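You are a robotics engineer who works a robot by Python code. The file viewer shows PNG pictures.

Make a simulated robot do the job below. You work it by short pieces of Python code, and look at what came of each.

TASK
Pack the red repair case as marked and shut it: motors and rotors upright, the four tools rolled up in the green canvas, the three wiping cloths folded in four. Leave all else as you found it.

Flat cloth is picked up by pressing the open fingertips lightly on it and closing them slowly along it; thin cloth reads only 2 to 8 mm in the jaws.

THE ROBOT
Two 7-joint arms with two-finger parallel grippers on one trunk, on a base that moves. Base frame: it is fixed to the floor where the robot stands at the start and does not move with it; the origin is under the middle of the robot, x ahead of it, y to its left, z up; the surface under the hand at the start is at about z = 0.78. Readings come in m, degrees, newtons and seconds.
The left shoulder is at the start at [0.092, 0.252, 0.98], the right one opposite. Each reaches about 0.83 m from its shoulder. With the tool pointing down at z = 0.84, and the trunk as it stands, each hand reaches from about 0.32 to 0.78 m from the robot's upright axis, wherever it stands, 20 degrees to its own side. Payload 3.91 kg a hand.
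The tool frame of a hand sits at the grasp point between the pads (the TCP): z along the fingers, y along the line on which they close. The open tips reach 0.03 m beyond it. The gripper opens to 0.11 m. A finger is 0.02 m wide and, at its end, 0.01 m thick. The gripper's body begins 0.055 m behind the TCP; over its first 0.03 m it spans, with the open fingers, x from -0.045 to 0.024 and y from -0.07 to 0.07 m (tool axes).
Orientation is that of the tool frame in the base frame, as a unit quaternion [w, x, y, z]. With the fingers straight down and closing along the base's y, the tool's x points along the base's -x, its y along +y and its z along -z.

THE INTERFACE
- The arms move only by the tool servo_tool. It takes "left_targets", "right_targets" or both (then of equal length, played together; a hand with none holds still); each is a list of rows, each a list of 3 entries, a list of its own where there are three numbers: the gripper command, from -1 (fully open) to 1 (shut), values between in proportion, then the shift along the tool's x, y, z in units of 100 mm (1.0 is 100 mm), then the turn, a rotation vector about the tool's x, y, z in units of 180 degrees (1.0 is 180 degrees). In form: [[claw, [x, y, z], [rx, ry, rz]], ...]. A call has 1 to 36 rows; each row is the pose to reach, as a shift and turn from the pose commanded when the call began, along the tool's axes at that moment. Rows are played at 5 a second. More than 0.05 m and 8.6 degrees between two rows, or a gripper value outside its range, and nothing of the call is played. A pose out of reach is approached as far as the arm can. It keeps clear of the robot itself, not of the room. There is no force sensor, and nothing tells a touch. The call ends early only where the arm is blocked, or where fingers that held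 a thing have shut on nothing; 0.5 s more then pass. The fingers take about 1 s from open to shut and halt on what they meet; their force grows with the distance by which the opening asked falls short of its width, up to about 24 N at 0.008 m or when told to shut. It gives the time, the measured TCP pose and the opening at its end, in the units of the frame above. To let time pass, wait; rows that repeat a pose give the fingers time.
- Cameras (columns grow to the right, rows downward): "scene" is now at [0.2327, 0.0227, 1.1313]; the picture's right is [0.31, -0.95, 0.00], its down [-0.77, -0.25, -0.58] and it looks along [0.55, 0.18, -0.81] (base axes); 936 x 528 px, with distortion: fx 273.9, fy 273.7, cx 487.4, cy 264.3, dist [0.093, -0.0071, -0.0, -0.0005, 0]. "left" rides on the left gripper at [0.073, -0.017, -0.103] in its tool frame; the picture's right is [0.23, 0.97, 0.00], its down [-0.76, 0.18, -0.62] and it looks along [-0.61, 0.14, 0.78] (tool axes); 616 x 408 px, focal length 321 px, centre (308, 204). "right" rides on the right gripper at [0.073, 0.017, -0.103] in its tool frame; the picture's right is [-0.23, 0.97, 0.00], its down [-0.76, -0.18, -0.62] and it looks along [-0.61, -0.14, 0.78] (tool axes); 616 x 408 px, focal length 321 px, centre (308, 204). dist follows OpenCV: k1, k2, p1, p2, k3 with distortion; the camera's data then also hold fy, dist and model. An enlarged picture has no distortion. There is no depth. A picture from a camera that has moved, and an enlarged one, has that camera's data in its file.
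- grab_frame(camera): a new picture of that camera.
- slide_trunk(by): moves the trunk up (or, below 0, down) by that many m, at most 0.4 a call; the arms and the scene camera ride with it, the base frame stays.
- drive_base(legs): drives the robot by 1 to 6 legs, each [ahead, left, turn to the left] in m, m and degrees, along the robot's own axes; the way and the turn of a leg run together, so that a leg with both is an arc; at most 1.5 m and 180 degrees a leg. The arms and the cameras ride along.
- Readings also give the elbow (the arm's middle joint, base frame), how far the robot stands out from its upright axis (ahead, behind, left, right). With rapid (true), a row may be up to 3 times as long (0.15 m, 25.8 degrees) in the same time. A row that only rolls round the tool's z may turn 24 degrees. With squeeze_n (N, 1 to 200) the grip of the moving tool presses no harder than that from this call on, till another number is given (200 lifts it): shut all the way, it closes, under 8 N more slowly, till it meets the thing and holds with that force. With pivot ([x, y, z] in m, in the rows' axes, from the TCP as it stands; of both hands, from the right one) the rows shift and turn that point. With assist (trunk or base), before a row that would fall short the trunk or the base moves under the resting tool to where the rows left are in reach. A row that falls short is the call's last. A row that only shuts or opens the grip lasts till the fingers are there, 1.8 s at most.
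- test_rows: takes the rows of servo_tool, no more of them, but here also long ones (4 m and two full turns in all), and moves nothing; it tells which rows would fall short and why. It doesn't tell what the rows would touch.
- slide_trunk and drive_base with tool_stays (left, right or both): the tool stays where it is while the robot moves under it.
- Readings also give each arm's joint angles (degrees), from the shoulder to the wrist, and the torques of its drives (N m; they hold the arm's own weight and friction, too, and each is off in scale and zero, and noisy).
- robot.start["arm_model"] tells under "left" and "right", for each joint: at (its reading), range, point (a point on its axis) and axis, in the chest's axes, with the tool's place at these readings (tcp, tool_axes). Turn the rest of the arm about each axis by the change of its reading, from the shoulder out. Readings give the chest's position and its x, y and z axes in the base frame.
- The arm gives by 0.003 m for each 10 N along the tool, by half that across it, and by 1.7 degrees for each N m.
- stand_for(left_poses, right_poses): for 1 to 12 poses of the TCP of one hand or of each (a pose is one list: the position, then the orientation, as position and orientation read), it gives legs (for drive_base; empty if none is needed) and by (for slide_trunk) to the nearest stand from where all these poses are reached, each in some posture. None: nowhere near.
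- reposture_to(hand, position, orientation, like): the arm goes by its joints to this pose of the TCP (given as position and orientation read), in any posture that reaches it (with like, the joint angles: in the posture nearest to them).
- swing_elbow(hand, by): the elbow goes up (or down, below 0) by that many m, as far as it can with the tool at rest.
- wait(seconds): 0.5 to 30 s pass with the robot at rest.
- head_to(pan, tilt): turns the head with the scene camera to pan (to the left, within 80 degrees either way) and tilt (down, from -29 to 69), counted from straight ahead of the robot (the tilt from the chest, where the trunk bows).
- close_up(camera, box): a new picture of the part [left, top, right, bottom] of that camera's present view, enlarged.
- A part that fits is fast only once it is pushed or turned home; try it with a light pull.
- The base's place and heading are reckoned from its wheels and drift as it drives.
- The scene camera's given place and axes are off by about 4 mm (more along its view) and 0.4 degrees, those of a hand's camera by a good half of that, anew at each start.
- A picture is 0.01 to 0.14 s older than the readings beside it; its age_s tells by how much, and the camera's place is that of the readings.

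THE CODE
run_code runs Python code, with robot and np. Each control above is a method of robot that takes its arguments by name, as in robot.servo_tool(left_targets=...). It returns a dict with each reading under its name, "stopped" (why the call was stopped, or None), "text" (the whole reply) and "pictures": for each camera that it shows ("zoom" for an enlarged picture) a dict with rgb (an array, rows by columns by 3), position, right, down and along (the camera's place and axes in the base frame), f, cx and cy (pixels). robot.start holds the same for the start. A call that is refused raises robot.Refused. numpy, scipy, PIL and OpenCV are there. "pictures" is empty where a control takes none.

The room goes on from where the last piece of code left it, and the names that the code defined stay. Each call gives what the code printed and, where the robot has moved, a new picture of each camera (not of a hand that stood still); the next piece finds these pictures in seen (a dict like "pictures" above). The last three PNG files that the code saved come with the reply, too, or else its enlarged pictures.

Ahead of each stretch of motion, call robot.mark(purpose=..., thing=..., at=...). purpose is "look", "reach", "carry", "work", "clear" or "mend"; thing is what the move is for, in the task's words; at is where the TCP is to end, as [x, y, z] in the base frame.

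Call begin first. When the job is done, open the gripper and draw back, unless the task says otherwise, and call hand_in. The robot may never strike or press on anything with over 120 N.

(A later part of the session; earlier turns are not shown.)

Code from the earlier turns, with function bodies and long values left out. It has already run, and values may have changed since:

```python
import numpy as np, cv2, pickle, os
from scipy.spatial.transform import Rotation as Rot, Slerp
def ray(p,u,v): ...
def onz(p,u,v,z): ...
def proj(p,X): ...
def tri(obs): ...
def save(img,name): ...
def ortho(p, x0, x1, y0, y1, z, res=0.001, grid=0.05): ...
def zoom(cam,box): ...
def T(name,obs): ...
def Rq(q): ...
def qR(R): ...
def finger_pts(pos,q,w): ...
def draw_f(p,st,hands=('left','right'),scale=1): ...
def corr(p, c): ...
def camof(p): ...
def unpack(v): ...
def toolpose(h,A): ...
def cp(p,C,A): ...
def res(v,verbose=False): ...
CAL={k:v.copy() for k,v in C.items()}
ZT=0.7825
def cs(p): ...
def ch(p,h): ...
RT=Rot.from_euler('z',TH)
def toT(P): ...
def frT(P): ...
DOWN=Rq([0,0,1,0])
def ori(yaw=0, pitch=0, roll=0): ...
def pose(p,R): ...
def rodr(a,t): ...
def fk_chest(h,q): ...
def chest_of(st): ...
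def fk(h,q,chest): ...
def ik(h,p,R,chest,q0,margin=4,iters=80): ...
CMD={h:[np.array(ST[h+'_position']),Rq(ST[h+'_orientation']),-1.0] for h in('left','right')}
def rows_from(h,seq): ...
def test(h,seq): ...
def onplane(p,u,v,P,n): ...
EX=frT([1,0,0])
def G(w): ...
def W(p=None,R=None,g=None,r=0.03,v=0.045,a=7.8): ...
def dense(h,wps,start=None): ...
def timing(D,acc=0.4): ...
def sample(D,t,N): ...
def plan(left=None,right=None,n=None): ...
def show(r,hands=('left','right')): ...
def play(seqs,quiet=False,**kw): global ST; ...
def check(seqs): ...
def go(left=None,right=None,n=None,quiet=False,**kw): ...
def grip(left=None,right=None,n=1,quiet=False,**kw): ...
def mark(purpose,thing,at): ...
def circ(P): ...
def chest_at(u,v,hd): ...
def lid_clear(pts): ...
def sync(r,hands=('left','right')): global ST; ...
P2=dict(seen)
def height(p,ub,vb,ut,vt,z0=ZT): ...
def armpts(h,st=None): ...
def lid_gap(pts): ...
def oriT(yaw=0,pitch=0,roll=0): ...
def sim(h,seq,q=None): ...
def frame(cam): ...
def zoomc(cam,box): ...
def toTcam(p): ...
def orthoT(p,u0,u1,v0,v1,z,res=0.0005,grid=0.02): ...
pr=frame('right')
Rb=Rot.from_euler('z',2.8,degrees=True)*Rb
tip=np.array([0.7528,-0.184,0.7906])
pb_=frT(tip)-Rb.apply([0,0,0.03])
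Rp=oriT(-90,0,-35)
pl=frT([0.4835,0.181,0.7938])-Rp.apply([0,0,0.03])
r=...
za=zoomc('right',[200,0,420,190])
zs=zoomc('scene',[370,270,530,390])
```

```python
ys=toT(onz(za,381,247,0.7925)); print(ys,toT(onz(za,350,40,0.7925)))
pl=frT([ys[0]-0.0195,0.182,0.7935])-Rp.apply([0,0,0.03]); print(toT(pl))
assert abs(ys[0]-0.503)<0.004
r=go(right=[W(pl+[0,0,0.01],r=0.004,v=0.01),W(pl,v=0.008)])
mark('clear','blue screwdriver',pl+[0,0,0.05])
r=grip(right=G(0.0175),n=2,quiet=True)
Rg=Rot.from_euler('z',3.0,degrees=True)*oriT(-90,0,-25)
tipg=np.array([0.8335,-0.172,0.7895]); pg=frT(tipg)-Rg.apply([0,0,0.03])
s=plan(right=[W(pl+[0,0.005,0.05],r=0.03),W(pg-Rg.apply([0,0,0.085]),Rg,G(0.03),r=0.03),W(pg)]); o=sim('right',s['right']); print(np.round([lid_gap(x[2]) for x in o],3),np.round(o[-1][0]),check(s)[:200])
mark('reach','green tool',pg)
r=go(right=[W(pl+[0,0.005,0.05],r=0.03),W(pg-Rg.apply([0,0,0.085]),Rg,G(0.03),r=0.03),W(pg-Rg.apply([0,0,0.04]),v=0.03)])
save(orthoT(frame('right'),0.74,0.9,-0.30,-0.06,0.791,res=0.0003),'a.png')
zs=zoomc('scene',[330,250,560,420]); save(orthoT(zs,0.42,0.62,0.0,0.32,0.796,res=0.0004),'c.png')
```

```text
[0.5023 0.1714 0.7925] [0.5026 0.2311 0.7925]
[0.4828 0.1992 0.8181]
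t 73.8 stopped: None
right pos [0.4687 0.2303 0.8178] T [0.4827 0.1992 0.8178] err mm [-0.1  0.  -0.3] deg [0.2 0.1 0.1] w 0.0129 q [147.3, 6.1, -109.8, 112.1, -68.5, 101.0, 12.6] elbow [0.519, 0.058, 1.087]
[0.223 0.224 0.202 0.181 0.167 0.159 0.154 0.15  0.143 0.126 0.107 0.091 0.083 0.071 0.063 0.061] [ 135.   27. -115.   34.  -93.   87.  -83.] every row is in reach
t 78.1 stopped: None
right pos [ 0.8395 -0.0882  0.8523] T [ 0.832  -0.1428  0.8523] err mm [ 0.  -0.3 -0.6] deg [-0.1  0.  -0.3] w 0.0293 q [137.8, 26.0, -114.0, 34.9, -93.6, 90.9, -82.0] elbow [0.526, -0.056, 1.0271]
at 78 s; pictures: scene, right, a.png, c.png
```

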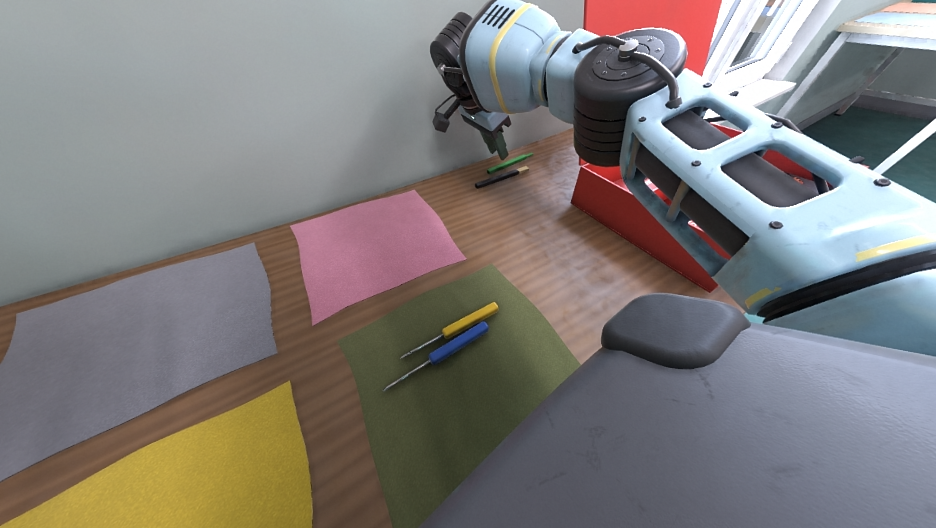

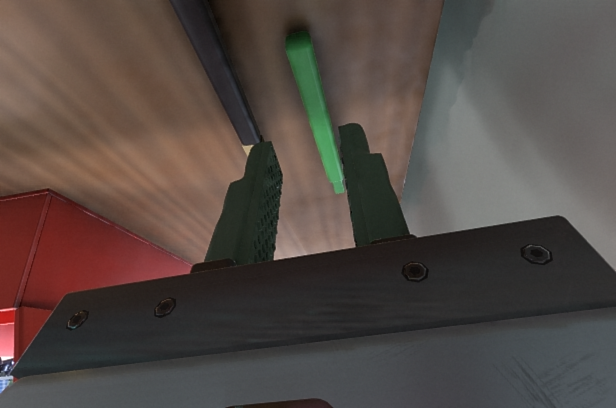

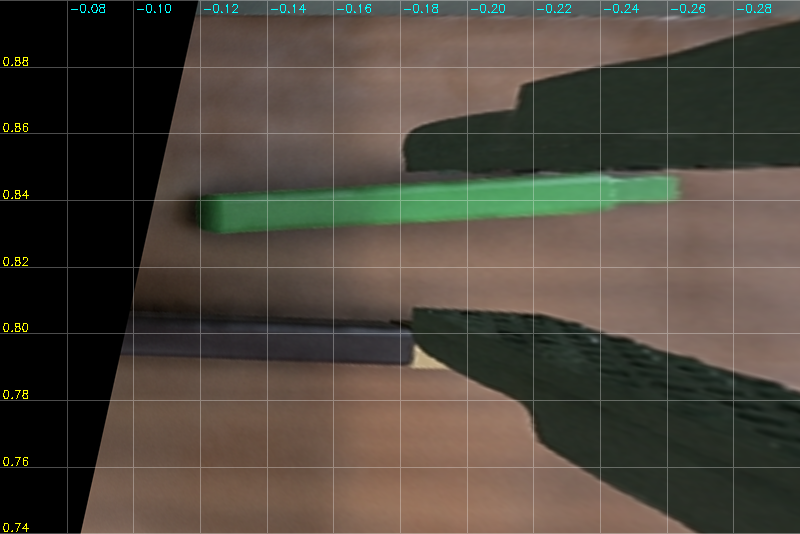

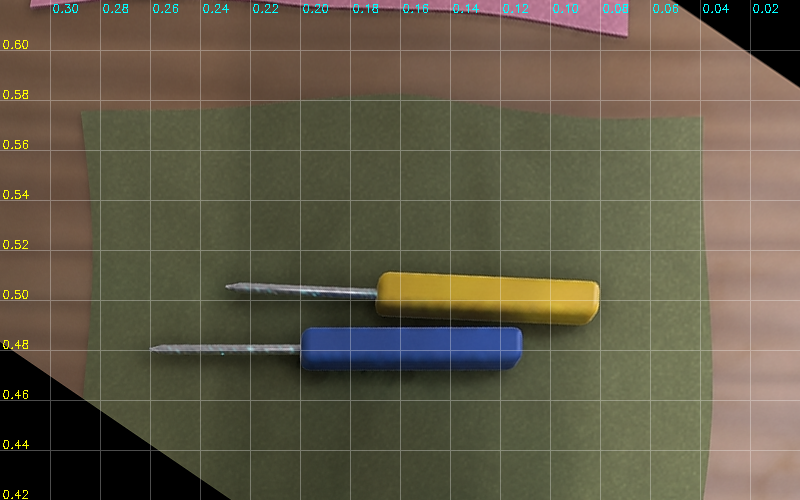

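```python
def enh(a):
    g=cv2.GaussianBlur(a.astype(np.float32).mean(2),(0,0),1.5); h=g-cv2.GaussianBlur(g,(0,0),25); return np.clip(128+h*12,0,255)
save(enh(P2['scene']['rgb']),'a.png'); save(np.hstack([enh(P2['left']['rgb']),enh(seen['right']['rgb'])]),'b.png')
zw=zoomc('right',[340,120,520,240]); save(np.clip(zw['rgb'].astype(float)*1.6,0,255),'c.png')
```

```text
at 78 s; pictures: a.png, b.png, c.png
```

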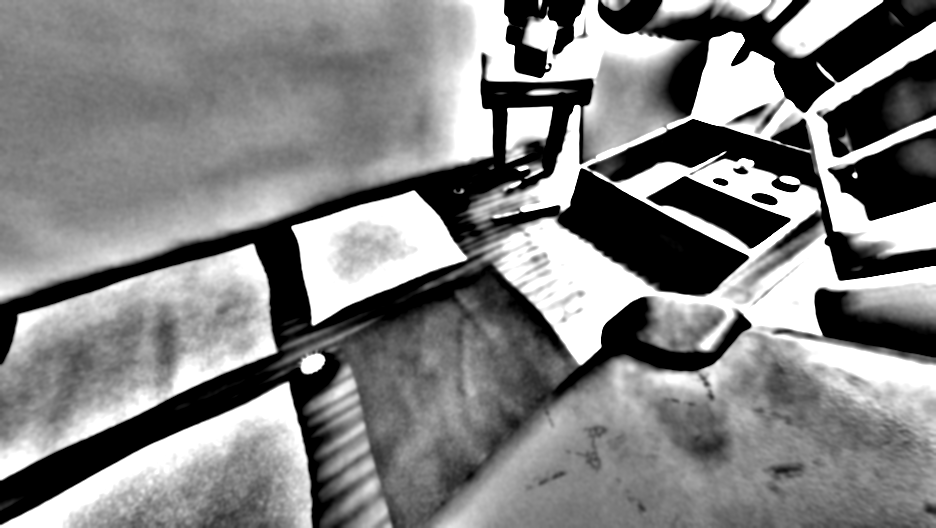

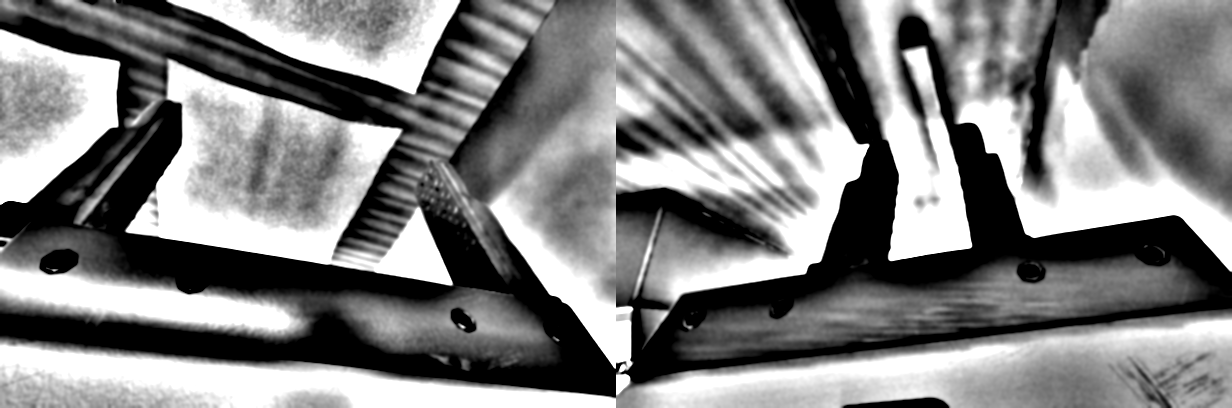

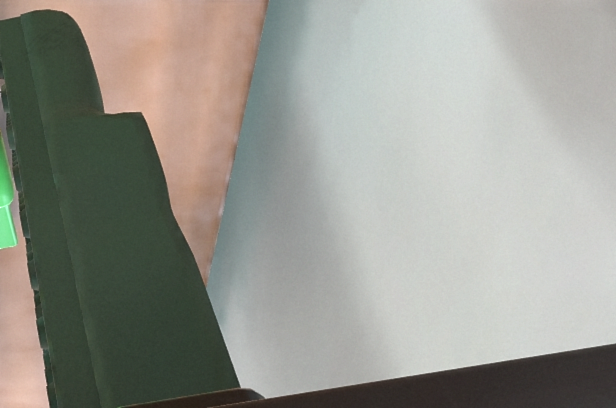

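```python
Lp=ch(P2['left'],'left')
for u,v in [(485,190),(550,140),(610,100)]:
    print([np.round(toT(onplane(Lp,u,v,frT([w,0,0]),EX)),2) for w in (0.91,0.95,1.0,1.1)])
save(np.clip((P2['left']['rgb'][:, 380:].astype(float)-70)*3,0,255).repeat(2,0).repeat(2,1),'a.png')
```

```text
[array([0.91, 1.16, 0.27]), array([0.95, 1.23, 0.19]), array([1.  , 1.32, 0.09]), array([ 1.1 ,  1.49, -0.11])]
[array([ 0.91,  1.98, -0.54]), array([ 0.95,  2.13, -0.7 ]), array([ 1.  ,  2.31, -0.89]), array([ 1.1 ,  2.67, -1.29])]
[array([ 0.91,  5.38, -3.81]), array([ 0.95,  5.85, -4.28]), array([ 1.  ,  6.44, -4.87]), array([ 1.1 ,  7.62, -6.05])]
at 78 s; pictures: a.png
```

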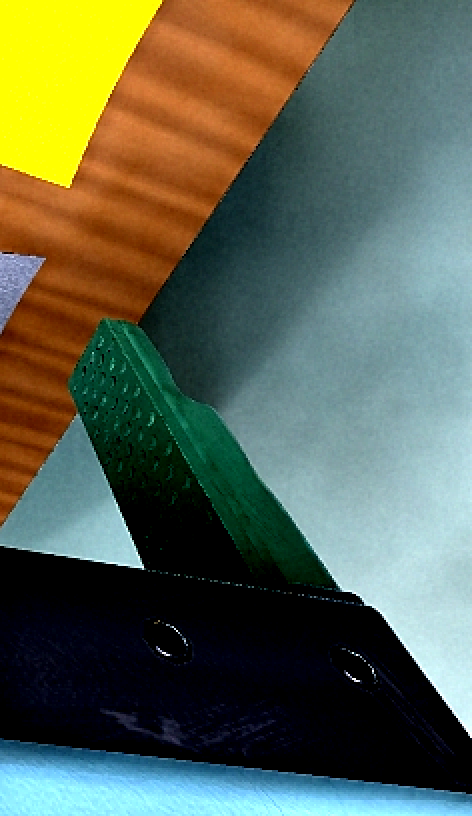

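```python
def oriTool(ang,lean,pitch=0): return RT*Rot.from_euler('y',-pitch,degrees=True)*Rot.from_euler('z',ang,degrees=True)*ori(-90,0,-lean)
def tcp(tipT,R): return frT(tipT)-R.apply([0,0,0.03])
Rg=oriTool(3.3,25,6); pg=tcp([0.8383,-0.172,0.7893],Rg)
r=go(right=[W(pg-Rg.apply([0,0,0.02]),Rg,G(0.026),r=0.008,v=0.02),W(pg,v=0.012)])
r=grip(right=1,squeeze_n=15)
assert 0.007<r['right_gripper_width']<0.016
Rg2=oriTool(-2.5,25,3); pg2=tcp([0.8245,-0.117,0.7895],Rg2)
mark('carry','green tool',pg2)
r=go(right=[W(pg+[0,0.005,0.012],r=0.01,v=0.02),W(pg2+[0,0,0.012],Rg2,r=0.01,v=0.025),W(pg2,v=0.01)])
r=grip(right=G(0.016),n=2,quiet=True)
pg3=tcp([0.8105,-0.135,0.7893],Rg2)
mark('reach','green tool and brush',pg3)
r=go(right=[W(pg2+[0,0,0.022],r=0.008,v=0.02),W(pg3+[0,0,0.024],None,G(0.055),v=0.012)])
save(orthoT(frame('right'),0.74,0.9,-0.26,-0.04,0.791,res=0.0003),'a.png')
```

```text
t 79.3 stopped: None
right pos [ 0.8427 -0.1049  0.8161] T [ 0.8341 -0.1596  0.8161] err mm [-0.6 -0.3 -0.2] deg [ 0.1 -0.1 -0.2] w 0.0262 q [136.7, 32.8, -114.4, 46.0, -96.8, 82.4, -74.0] elbow [0.515, -0.0939, 1.0178]
t 80.2 stopped: None
right pos [ 0.843  -0.1051  0.8159] T [ 0.8343 -0.1599  0.8159] err mm [-0.3 -0.5 -0.4] deg [ 0.1 -0.1 -0.2] w 0.011 q [136.7, 32.7, -114.4, 45.9, -96.8, 82.3, -74.1] elbow [0.515, -0.0939, 1.0178]
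t 81.4 stopped: None
right pos [ 0.8286 -0.0505  0.8162] T [ 0.8235 -0.1044  0.8162] err mm [-0.1 -0.1 -0.5] deg [-0.2  0.1 -0.1] w 0.011 q [136.4, 26.7, -115.3, 44.7, -93.1, 88.9, -66.2] elbow [0.5251, -0.0599, 1.0211]
t 83.6 stopped: None
right pos [ 0.8162 -0.0696  0.8401] T [ 0.8099 -0.1227  0.8401] err mm [ 0.3 -0.3 -0.4] deg [-0.2 -0.1 -0.1] w 0.0553 q [140.2, 31.7, -115.4, 51.7, -93.8, 90.6, -65.2] elbow [0.514, -0.0881, 1.038]
at 84 s; pictures: scene, right, a.png
```

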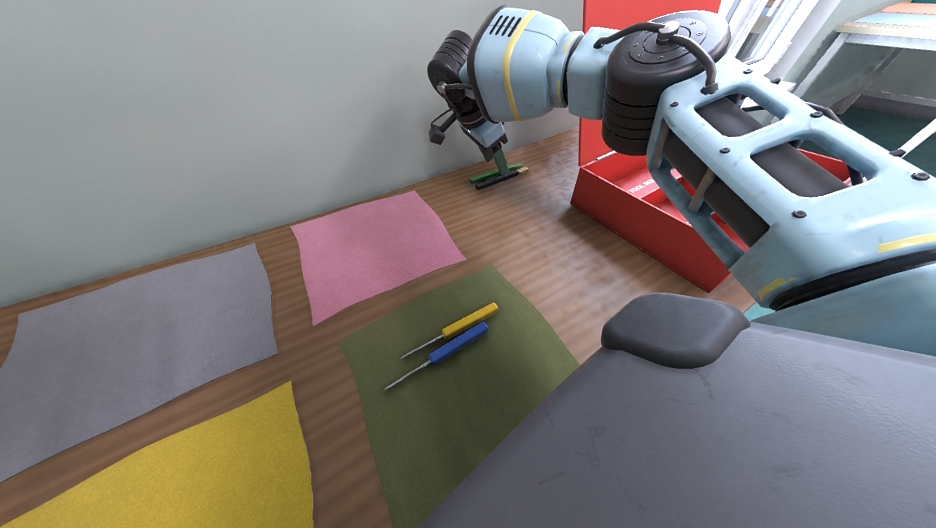

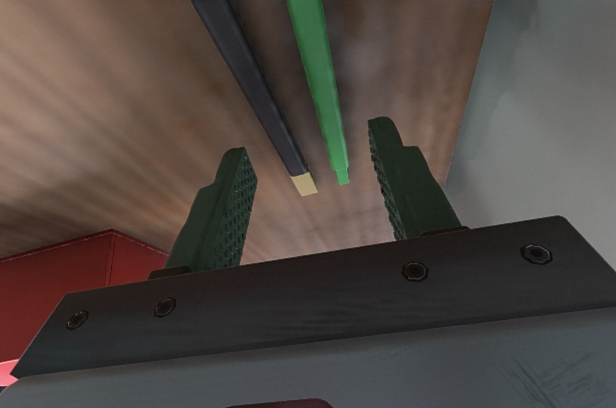

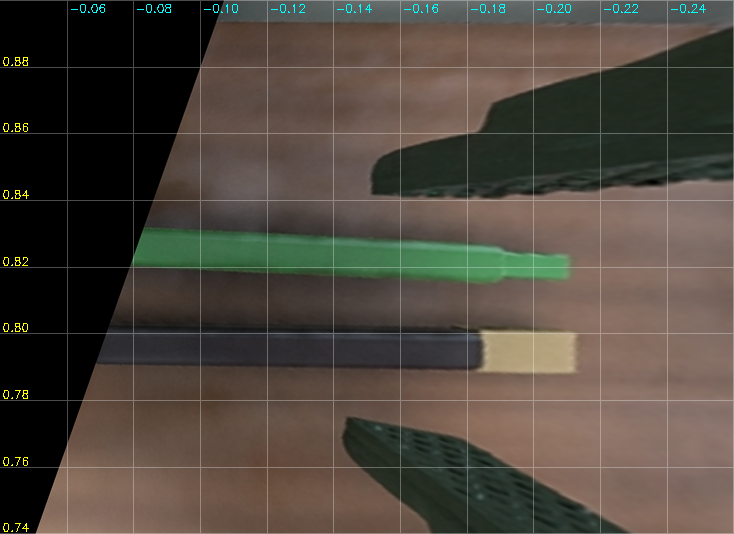

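```python
Rg3=oriTool(-1.5,25,0.5); pg3=tcp([0.8098,-0.135,0.7893],Rg3)
r=go(right=[W(pg3,Rg3,v=0.012)])
r=play({'right':[(pg3,Rg3,g_) for g_ in np.linspace(CMD['right'][2],G(0.02),6)[1:]]+[(pg3,Rg3,1.0)]},squeeze_n=15)
assert 0.018<r['right_gripper_width']<0.028
Rp=oriTool(0,25,0); pl=tcp([0.4922,0.150,0.8065],Rp)
mark('carry','green tool and brush',pl)
r=go(right=[W(pg3+[0,0.008,0.05],r=0.03),W(pl+[0,0,0.05],Rp,r=0.025),W(pl+[0,0,0.012],v=0.02)])
za=zoomc('right',[200,0,420,190]); save(za['rgb'],'a.png')
zs=zoomc('scene',[370,270,530,390]); save(zs['rgb'],'b.png')
```

```text
t 84.4 stopped: None
right pos [ 0.8166 -0.0694  0.816 ] T [ 0.8103 -0.1225  0.816 ] err mm [ 0.5 -0.2 -0.5] deg [-0.  -0.2 -0.3] w 0.0553 q [137.2, 30.2, -115.4, 48.5, -93.3, 90.2, -67.6] elbow [0.5189, -0.08, 1.0239]
t 91.6 stopped: None
right pos [ 0.8159 -0.0694  0.8167] T [ 0.8096 -0.1225  0.8167] err mm [-0.2 -0.2  0.2] deg [-0.1 -0.2  0.1] w 0.0234 q [137.4, 30.5, -115.4, 49.3, -93.5, 90.0, -67.5] elbow [0.5181, -0.082, 1.025]
t 94.9 stopped: None
right pos [0.4803 0.1945 0.8452] T [0.492  0.1628 0.8452] err mm [-0.2  0.1 -0.5] deg [-0.2  0.2  0. ] w 0.0234 q [150.5, 19.4, -106.4, 120.1, -70.0, 97.1, 8.4] elbow [0.5119, -0.0201, 1.103]
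at 95 s; pictures: scene, right, a.png, b.png
```

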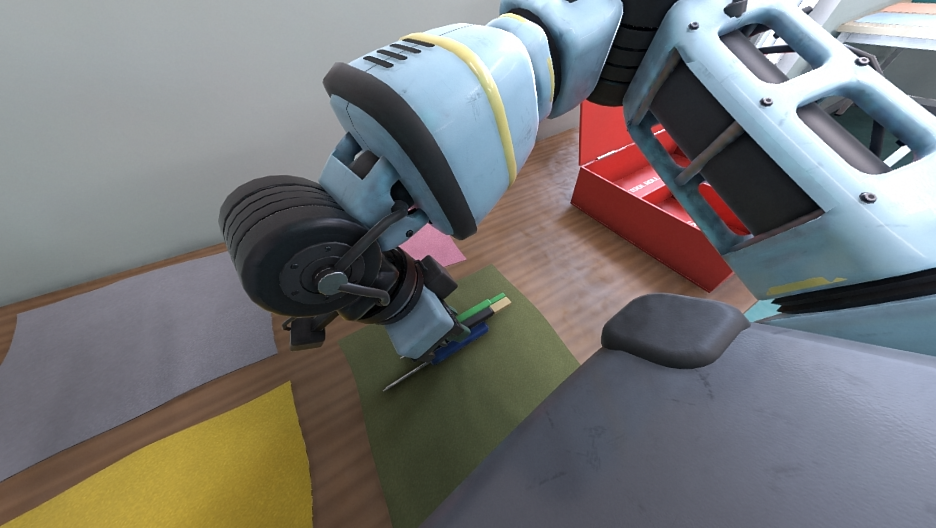

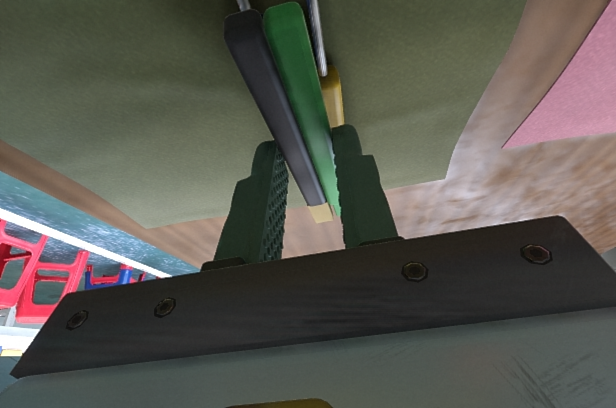

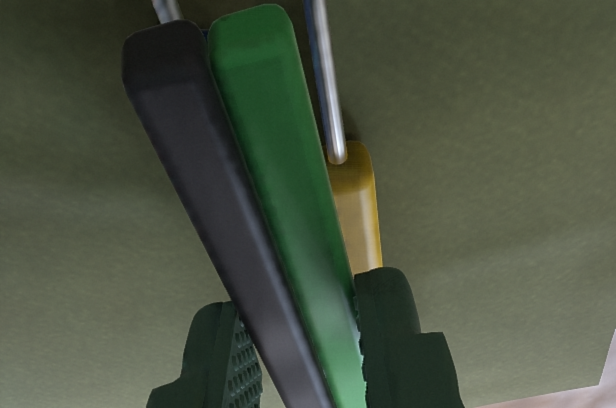

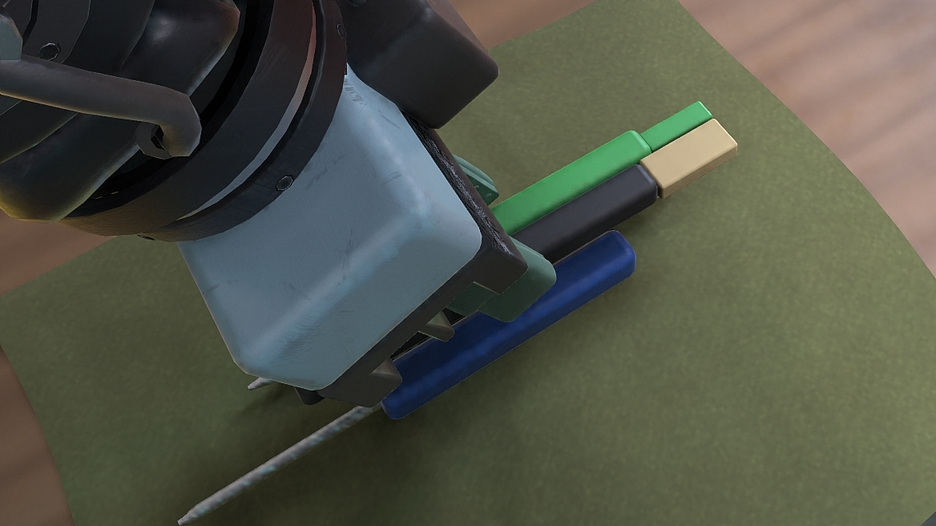

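```python
ys=toT(onz(za,338,157,0.7925)); print(ys)
assert abs(ys[0]-0.503)<0.004
pl=tcp([ys[0]-0.0105,0.150,0.8058],Rp)
r=go(right=[W(pl,v=0.006)])
mark('clear','green tool and brush',pl+[0,0,0.08])
r=grip(right=G(0.034),n=1,quiet=True)
r=go(right=[W(pl+[0,0.005,0.05],r=0.03),W(frT([0.55,0.06,0.90]),oriT(-45,0,0))])
zs=zoomc('scene',[370,270,530,390]); save(zs['rgb'],'b.png')
```

```text
[0.5054 0.1701 0.7925]
t 98.5 stopped: None
right pos [0.4833 0.1944 0.8321] T [0.495  0.1625 0.8321] err mm [ 0.1 -0.2 -0.9] deg [-0.   0.2  0. ] w 0.0234 q [149.0, 19.2, -107.5, 119.8, -71.9, 96.3, 8.6] elbow [0.5158, -0.018, 1.0949]
t 101.7 stopped: None
right pos [0.5449 0.0962 0.8999] T [0.55   0.0605 0.8999] err mm [-0.   0.5 -0.1] deg [-0.1 -0.1 -0.2] w 0.0344 q [148.2, 52.9, -94.7, 121.6, -72.5, 94.0, -62.0] elbow [0.445, -0.1941, 1.06]
at 102 s; pictures: scene, right, b.png
```

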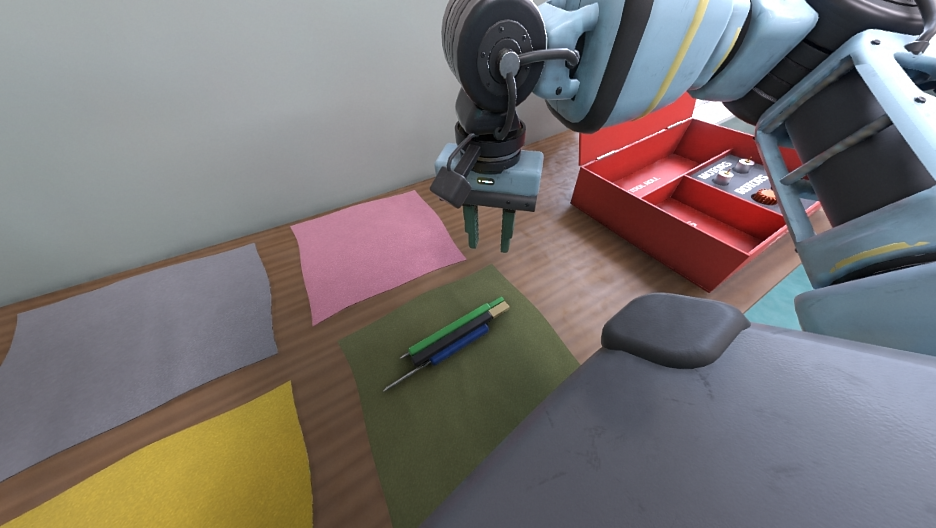

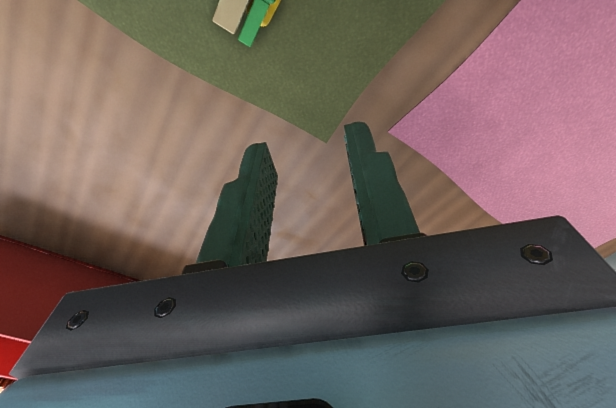

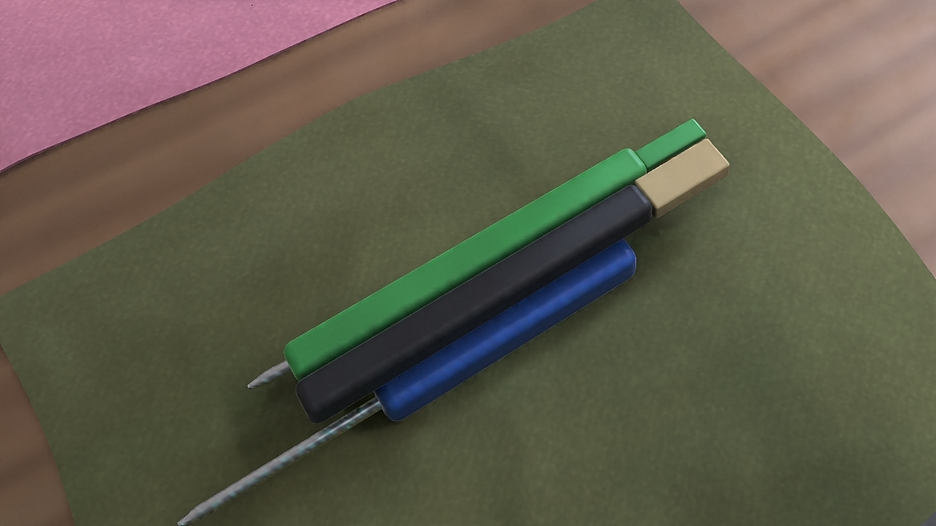

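```python
mark('reach','green canvas',frT([0.575,0.07,0.815]))
r=robot.drive_base(legs=[[-0.119,-0.086,-4.06]]); sync(r); print(r['robot x, y, heading'],toT([*r['robot x, y, heading'][:2],0]))
r=robot.head_to(pan=0,tilt=52); ST=r; show(r)
Sx=frame('scene'); save(orthoT(Sx,0.28,0.92,-0.25,0.68,ZT+0.002,res=0.0008,grid=0.05),'a.png')
```

```text
[-0.0306, 0.1642, 3.9] [-0.0198  0.1658  0.    ]
t 105.0 stopped: None
left pos [0.4392 0.3828 1.011 ] T [0.4632 0.3533 1.011 ] err mm [-0.3 -0.4  0. ] deg [0. 0. 0.] w 0.11 q [158.2, 40.4, -92.4, 101.6, 117.5, -102.0, 63.5] elbow [0.2678, 0.6279, 1.1219]
right pos [ 0.4248 -0.0331  0.8997] T [ 0.4217 -0.0607  0.8997] err mm [-0.3 -0.4  0. ] deg [0. 0. 0.] w 0.0344 q [148.2, 53.0, -94.7, 121.5, -72.6, 93.9, -62.1] elbow [0.305, -0.316, 1.0601]
at 105 s; pictures: scene, right, left, a.png
```

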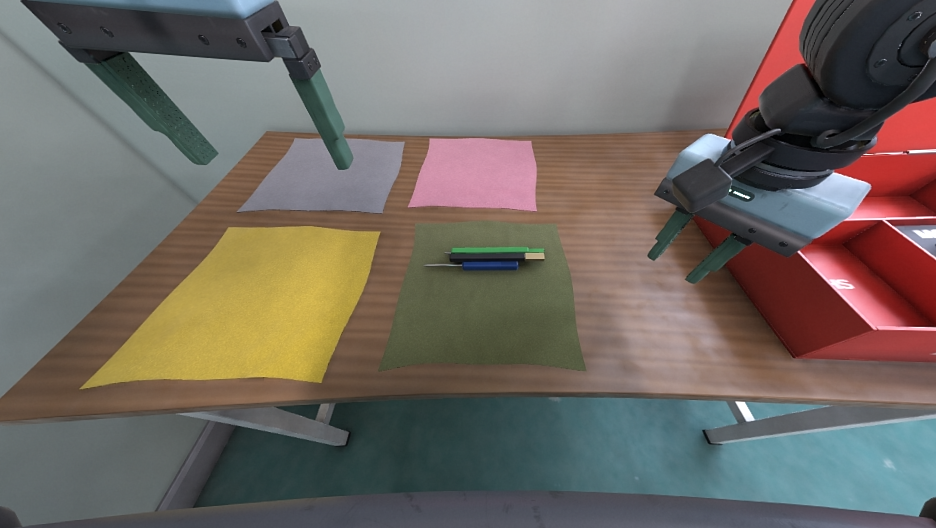

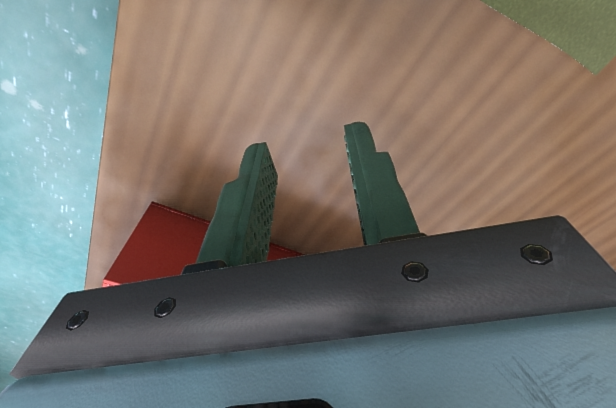

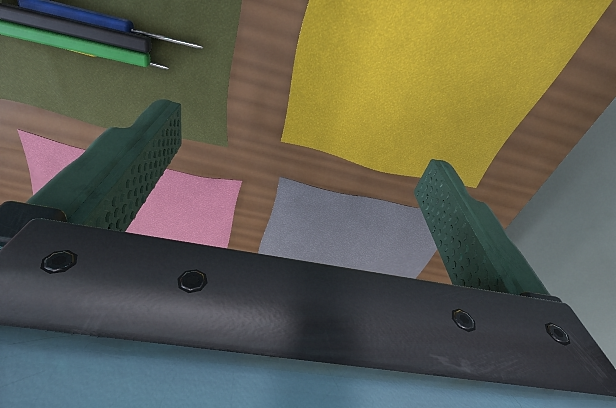

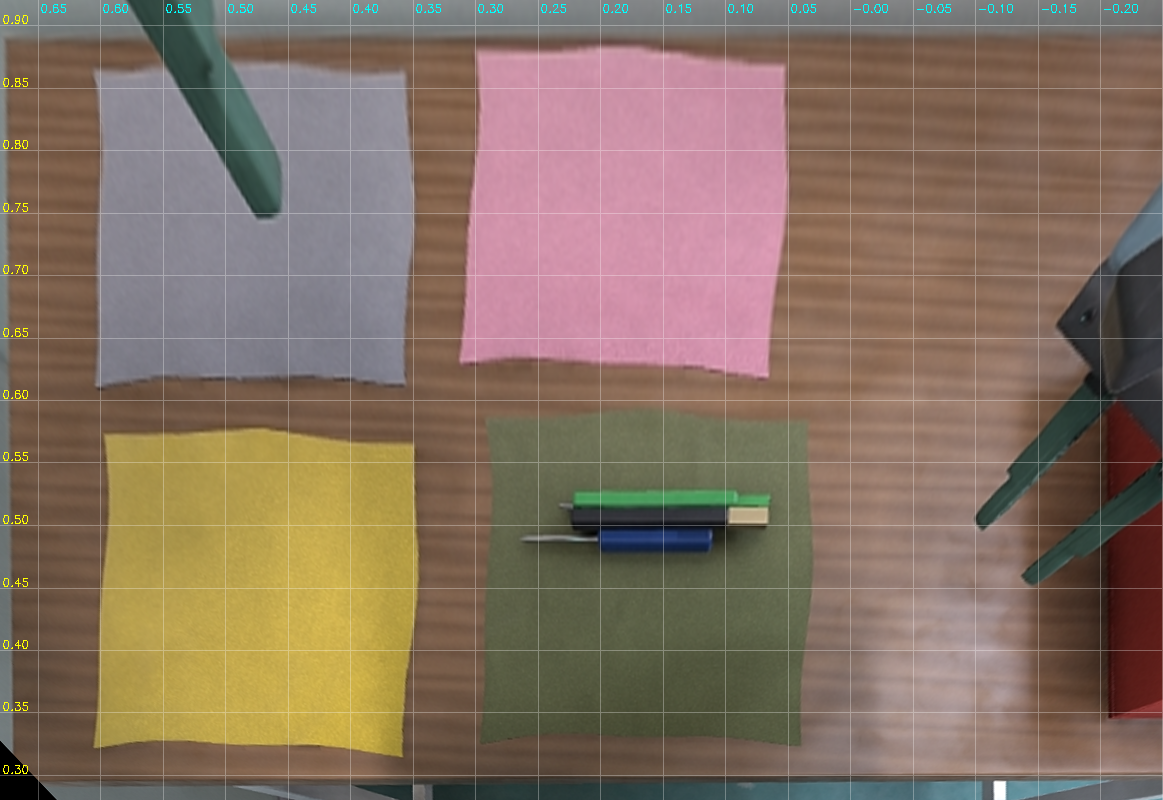

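```python
def hp(u,v,z,pitch=0,yaw=0,roll=0,off=(0,0,0.03)):
    R=oriT(yaw,pitch,roll); return frT([u,v,z])-R.apply(off),R
def lowz(pitch): return 0.0097*abs(np.sin(np.radians(pitch)))
def WP(u,v,z,pitch=0,yaw=0,roll=0,g=None,**kw):
    p,R=hp(u,v,z,pitch,yaw,roll); return W(p,R,g,**kw)
w0=0.036
vr,vl=0.045+w0/2,0.281-w0/2
for sep in (0,):
    s=plan(left=[WP(0.57,vl,0.84,-15,g=G(w0)),WP(0.57,vl,0.788,-15),WP(0.57,vl-0.016,0.788,-15,g=1),WP(0.52,vl-0.016,0.84,10),WP(0.468,vl-0.016,0.80,40)],
           right=[WP(0.57,vr,0.84,-15,g=G(w0)),WP(0.57,vr,0.788,-15),WP(0.57,vr+0.016,0.788,-15,g=1),WP(0.52,vr+0.016,0.84,10),WP(0.468,vr+0.016,0.80,40)])
    print(check(s))
mark('reach','green canvas',hp(0.57,vr,0.788,-15)[0])
r=go(left=[WP(0.565,vl+0.005,0.86,-15,g=G(w0),r=0.04),WP(0.568,vl,0.803,-15,v=0.025)],right=[WP(0.565,vr-0.005,0.86,-15,g=G(w0),r=0.04),WP(0.568,vr,0.803,-15,v=0.025)])
save(np.hstack([orthoT(frame(h),0.48,0.66,v0,v0+0.16,0.785,res=0.0003) for h,v0 in(('left',0.18),('right',-0.02))]),'a.png')
```

```text
every row is in reach
Traceback (most recent call last):
  File "code52", line 14, in <module>
    r=go(left=[WP(0.565,vl+0.005,0.86,-15,g=G(w0),r=0.04),WP(0.568,vl,0.803,-15,v=0.025)],right=[WP(0.565,vr-0.005,0.86,-15,g=G(w0),r=0.04),WP(0.568,vr,0.803,-15,v=0.025)])
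                                                          ~~^^^^^^^^^^^^^^^^^^^^^^^^^^^^
TypeError: WP() got multiple values for argument 'v'
at 105 s; pictures: scene
```

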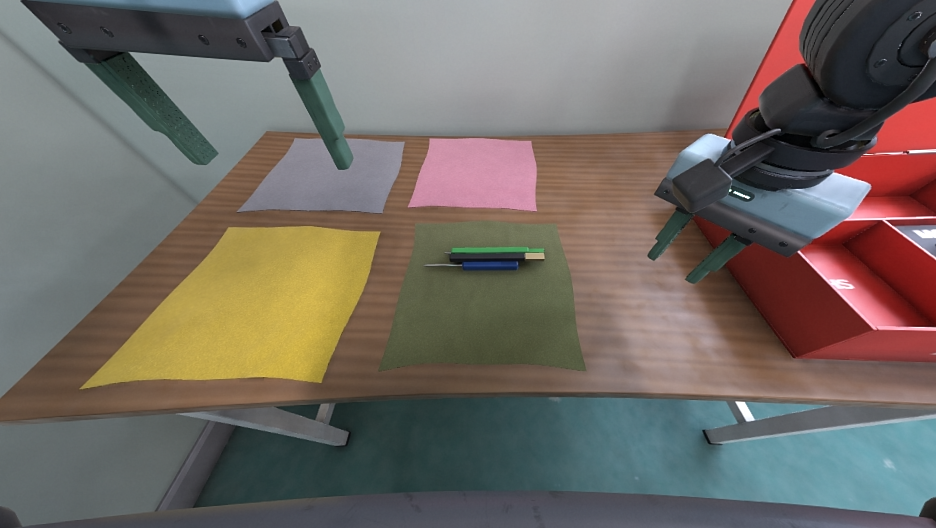

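```python
def WP(U,V,Z,pitch=0,yaw=0,roll=0,g=None,**kw):
    p,R=hp(U,V,Z,pitch,yaw,roll); return W(p,R,g,**kw)
r=go(left=[WP(0.565,vl+0.005,0.86,-15,g=G(w0),r=0.04),WP(0.568,vl,0.803,-15,v=0.025)],right=[WP(0.565,vr-0.005,0.86,-15,g=G(w0),r=0.04),WP(0.568,vr,0.803,-15,v=0.025)],squeeze_n=200)
save(np.hstack([orthoT(frame(h),0.48,0.66,v0,v0+0.16,0.785,res=0.0003) for h,v0 in(('left',0.18),('right',-0.02))]),'a.png')
```

```text
t 107.6 stopped: None
left pos [0.5566 0.2995 0.8318] T [0.575  0.2626 0.8318] err mm [-0.8 -0.5 -0.2] deg [-0.1 -0.1  0.2] w 0.0357 q [136.3, 15.0, -101.1, 65.0, 113.4, -95.9, 49.1] elbow [0.3682, 0.4989, 1.0299]
right pos [0.5697 0.1002 0.8325] T [0.575  0.0628 0.8325] err mm [-0.7 -0.2  0.5] deg [ 0.2 -0.2  0.2] w 0.0344 q [132.3, 16.1, -93.5, 65.5, -72.9, 100.0, -129.8] elbow [0.4091, -0.124, 1.0112]
at 108 s; pictures: scene, right, left, a.png
```

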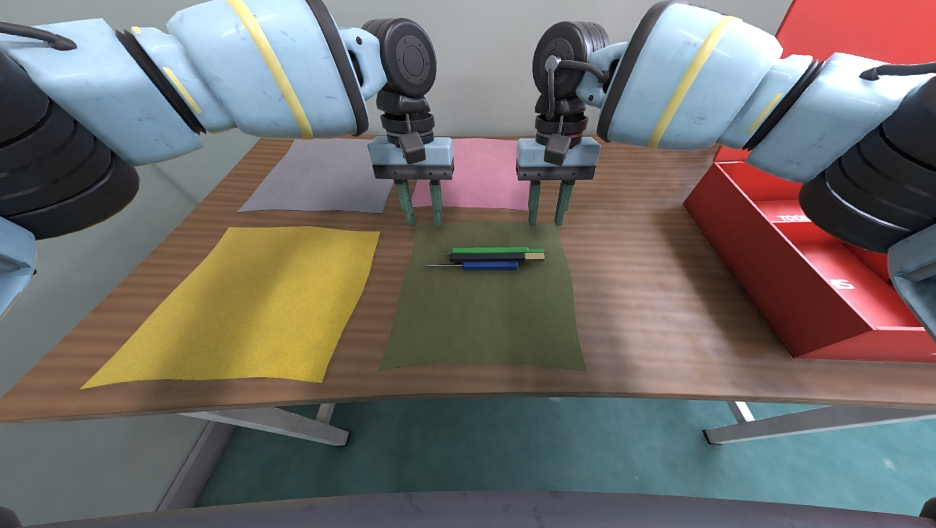

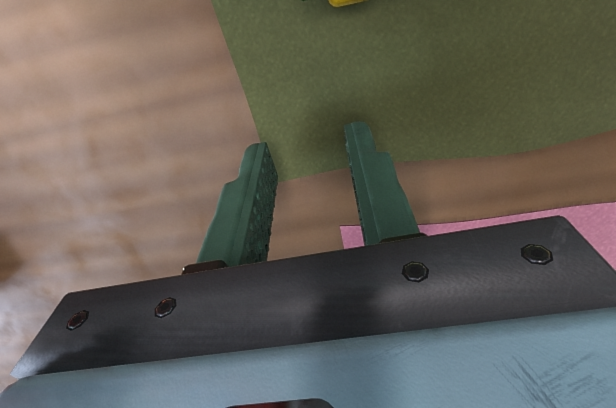

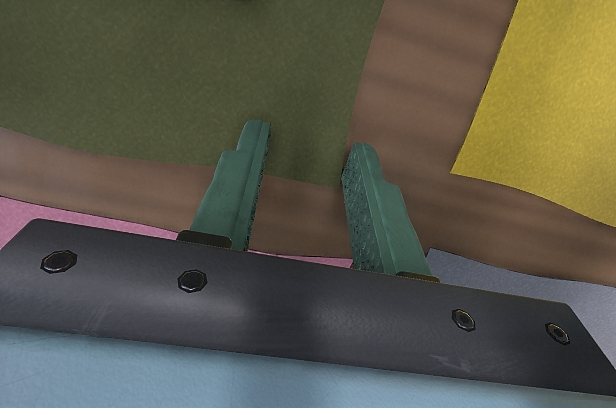

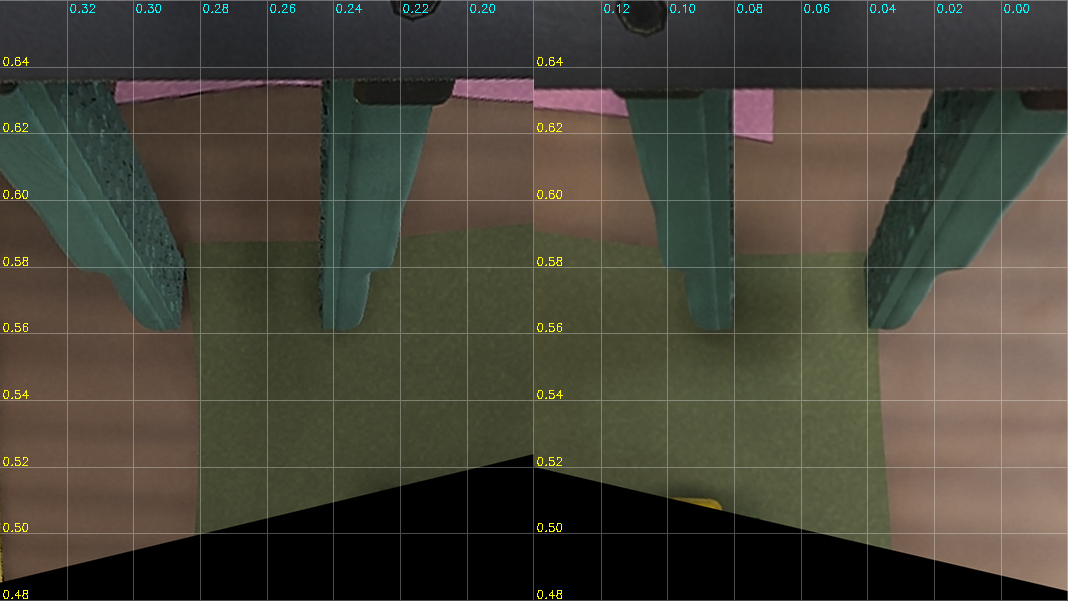

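```python
vl,vr=0.2545,0.0655; ul,ur=0.571,0.568
def force(h,r,r0):
    # tool force from the change of the drive torques
    p,R,ax,pts=fk(h,r[h+'_joint angles'],chest_of(r)); J=np.cross(ax,p+R[:,2]*0.03-pts)
    dt=np.array(r[h+'_joint torques'])-np.array(r0[h+'_joint torques'])
    return np.round(toT(np.linalg.lstsq(J,dt,rcond=None)[0]),1)
r0=ST
r=go(left=[WP(ul,vl,0.794,-15,r=0.003,v=0.01),WP(ul,vl,0.7862,-15,v=0.004)],right=[WP(ur,vr,0.794,-15,r=0.003,v=0.01),WP(ur,vr,0.7865,-15,v=0.004)])
for h in('left','right'): print(h,force(h,r,r0),r0[h+'_joint torques'],r[h+'_joint torques'])
zs=zoomc('scene',[385,190,585,260]); save(zs['rgb'],'a.png')
save(np.hstack([zoomc(h,[215,90,405,216])['rgb'] for h in('left','right')]),'b.png')
```

```text
t 108.8 stopped: None
left pos [0.5602 0.2912 0.815 ] T [0.578 0.254 0.815] err mm [-0.7 -0.5 -0.2] deg [-0.1 -0.1  0.2] w 0.0357 q [134.5, 13.4, -101.3, 63.1, 112.3, -94.9, 48.8] elbow [0.3711, 0.4899, 1.019]
right pos [0.5695 0.1026 0.8169] T [0.575  0.0652 0.8169] err mm [-0.8 -0.3  1.4] deg [ 0.2 -0.2  0.1] w 0.0344 q [130.9, 15.8, -93.9, 65.5, -73.8, 98.6, -129.8] elbow [0.4098, -0.1231, 1.0033]
left [-0.1 -0.  -0.3] [21.66, 0.46, 7.76, -0.53, 0.21, -0.23, -0.04] [21.62, 0.37, 7.51, -0.47, 0.23, -0.19, -0.03]
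right [ 0.6  0.9 -3.3] [16.75, 0.29, 7.04, 0.11, 0.05, 0.28, 0.06] [15.08, -0.18, 6.52, -0.22, 0.03, 0.21, 0.05]
at 109 s; pictures: scene, right, left, a.png, b.png
```

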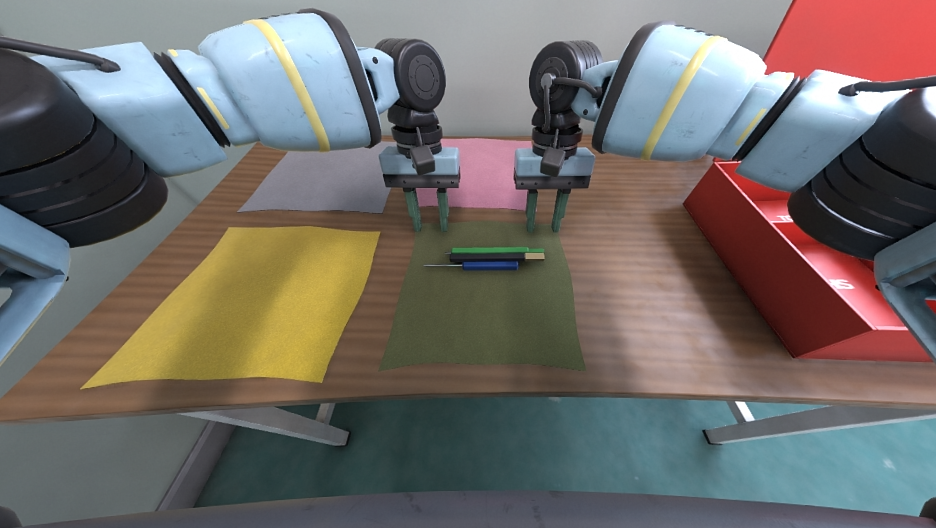

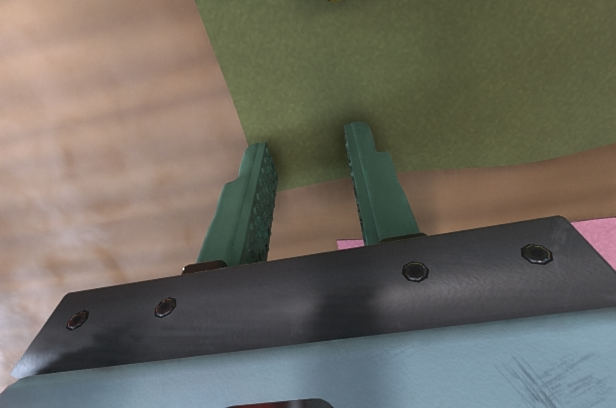

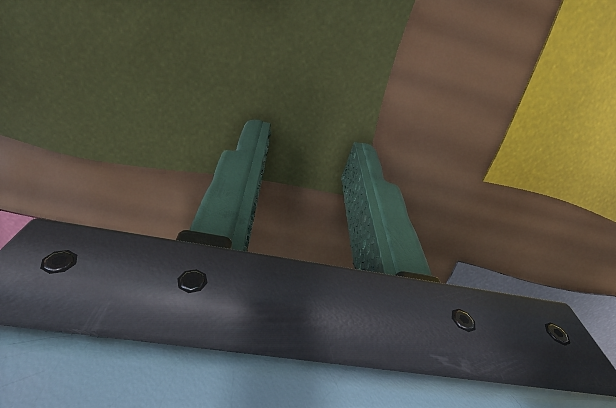

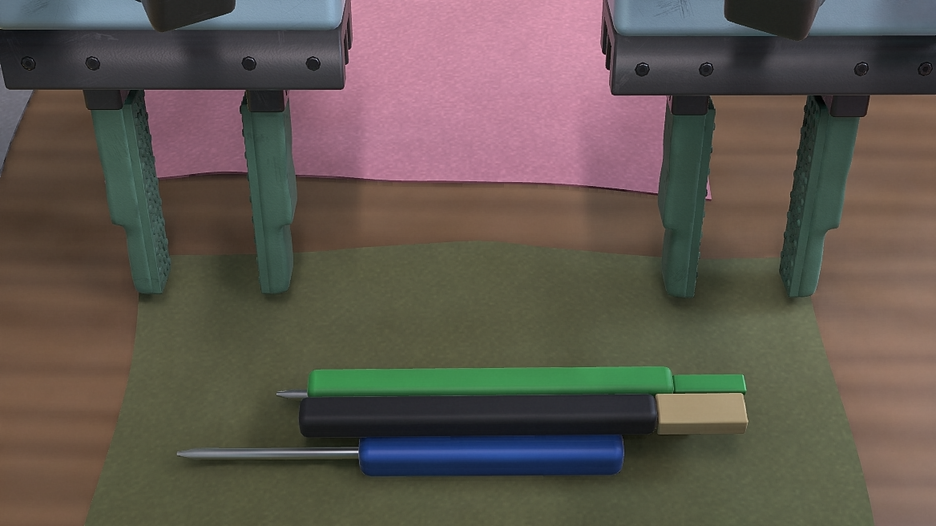

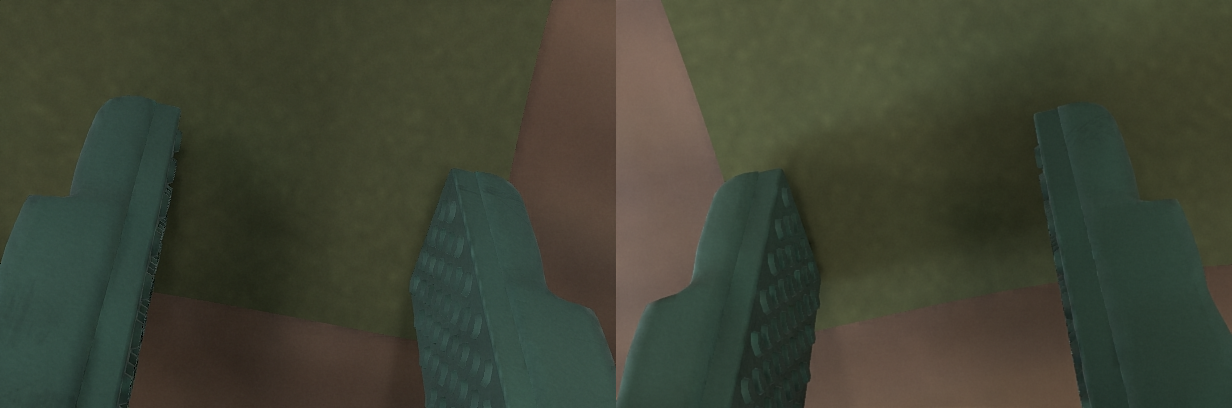

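```python
r=go(left=[WP(ul,vl,0.7835,-15,v=0.003)])
for h in('left','right'): print(h,force(h,r,r0))
```

```text
t 109.3 stopped: None
left pos [0.56   0.2913 0.8138] T [0.5778 0.2542 0.8138] err mm [-0.9 -0.4  1.3] deg [-0.2 -0.1  0.2] w 0.0357 q [134.3, 13.4, -101.3, 63.2, 112.2, -94.7, 48.8] elbow [0.3709, 0.4909, 1.0189]
left [ 0.4 -0.3 -3.5]
right [ 0.4  0.8 -3.2]
at 109 s; pictures: scene
```

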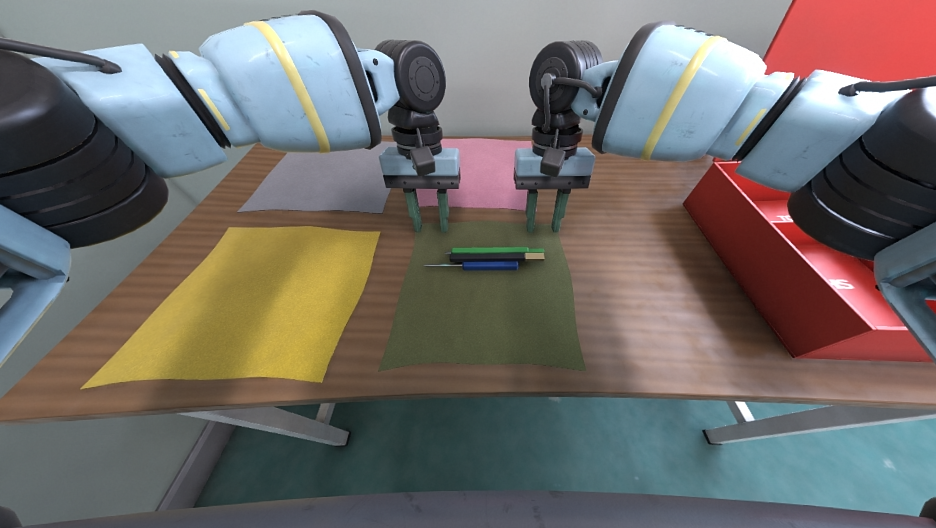

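```python
def pinch_rows(h,shiftT,n=9,wend=0.0):
    p0,R0_,g0=CMD[h]; out=[]
    w_0=0.11*(1-g0)/2
    for i in range(1,n+1):
        t=i/n; w=w_0+(wend-w_0)*t; f=min(1,(w_0-w)/(w_0-0.004))
        out.append((p0+frT(shiftT)*f,R0_,G(w)))
    return out
mark('work','green canvas',hp(0.468,0.08,0.80,40)[0])
s={'left':pinch_rows('left',[0,-0.0145,0]),'right':pinch_rows('right',[0,0.0145,0])}
print(check(s))
r=play(s)
for h in('left','right'): print(h,force(h,r,r0))
zs=zoomc('scene',[385,190,585,290]); save(zs['rgb'],'a.png')
save(np.hstack([zoomc(h,[215,90,405,216])['rgb'] for h in('left','right')]),'b.png')
```

```text
every row is in reach
t 111.5 stopped: None
left pos [0.5607 0.2766 0.8135] T [0.5775 0.2394 0.8135] err mm [-1.2 -0.6  1. ] deg [ 0.  -0.2 -0.2] w 0.0061 q [134.0, 11.3, -100.8, 61.7, 112.0, -94.9, 49.2] elbow [0.3739, 0.478, 1.0173]
right pos [0.5691 0.1176 0.8168] T [0.5756 0.0802 0.8168] err mm [-0.2  0.2  1.3] deg [ 0.1 -0.1  0.2] w 0.007 q [130.7, 13.4, -93.7, 63.4, -73.8, 98.8, -129.6] elbow [0.4121, -0.1089, 1.0021]
left [ 0.1 -1.  -3.6]
right [ 1.1  1.4 -3.3]
at 112 s; pictures: scene, right, left, a.png, b.png
```

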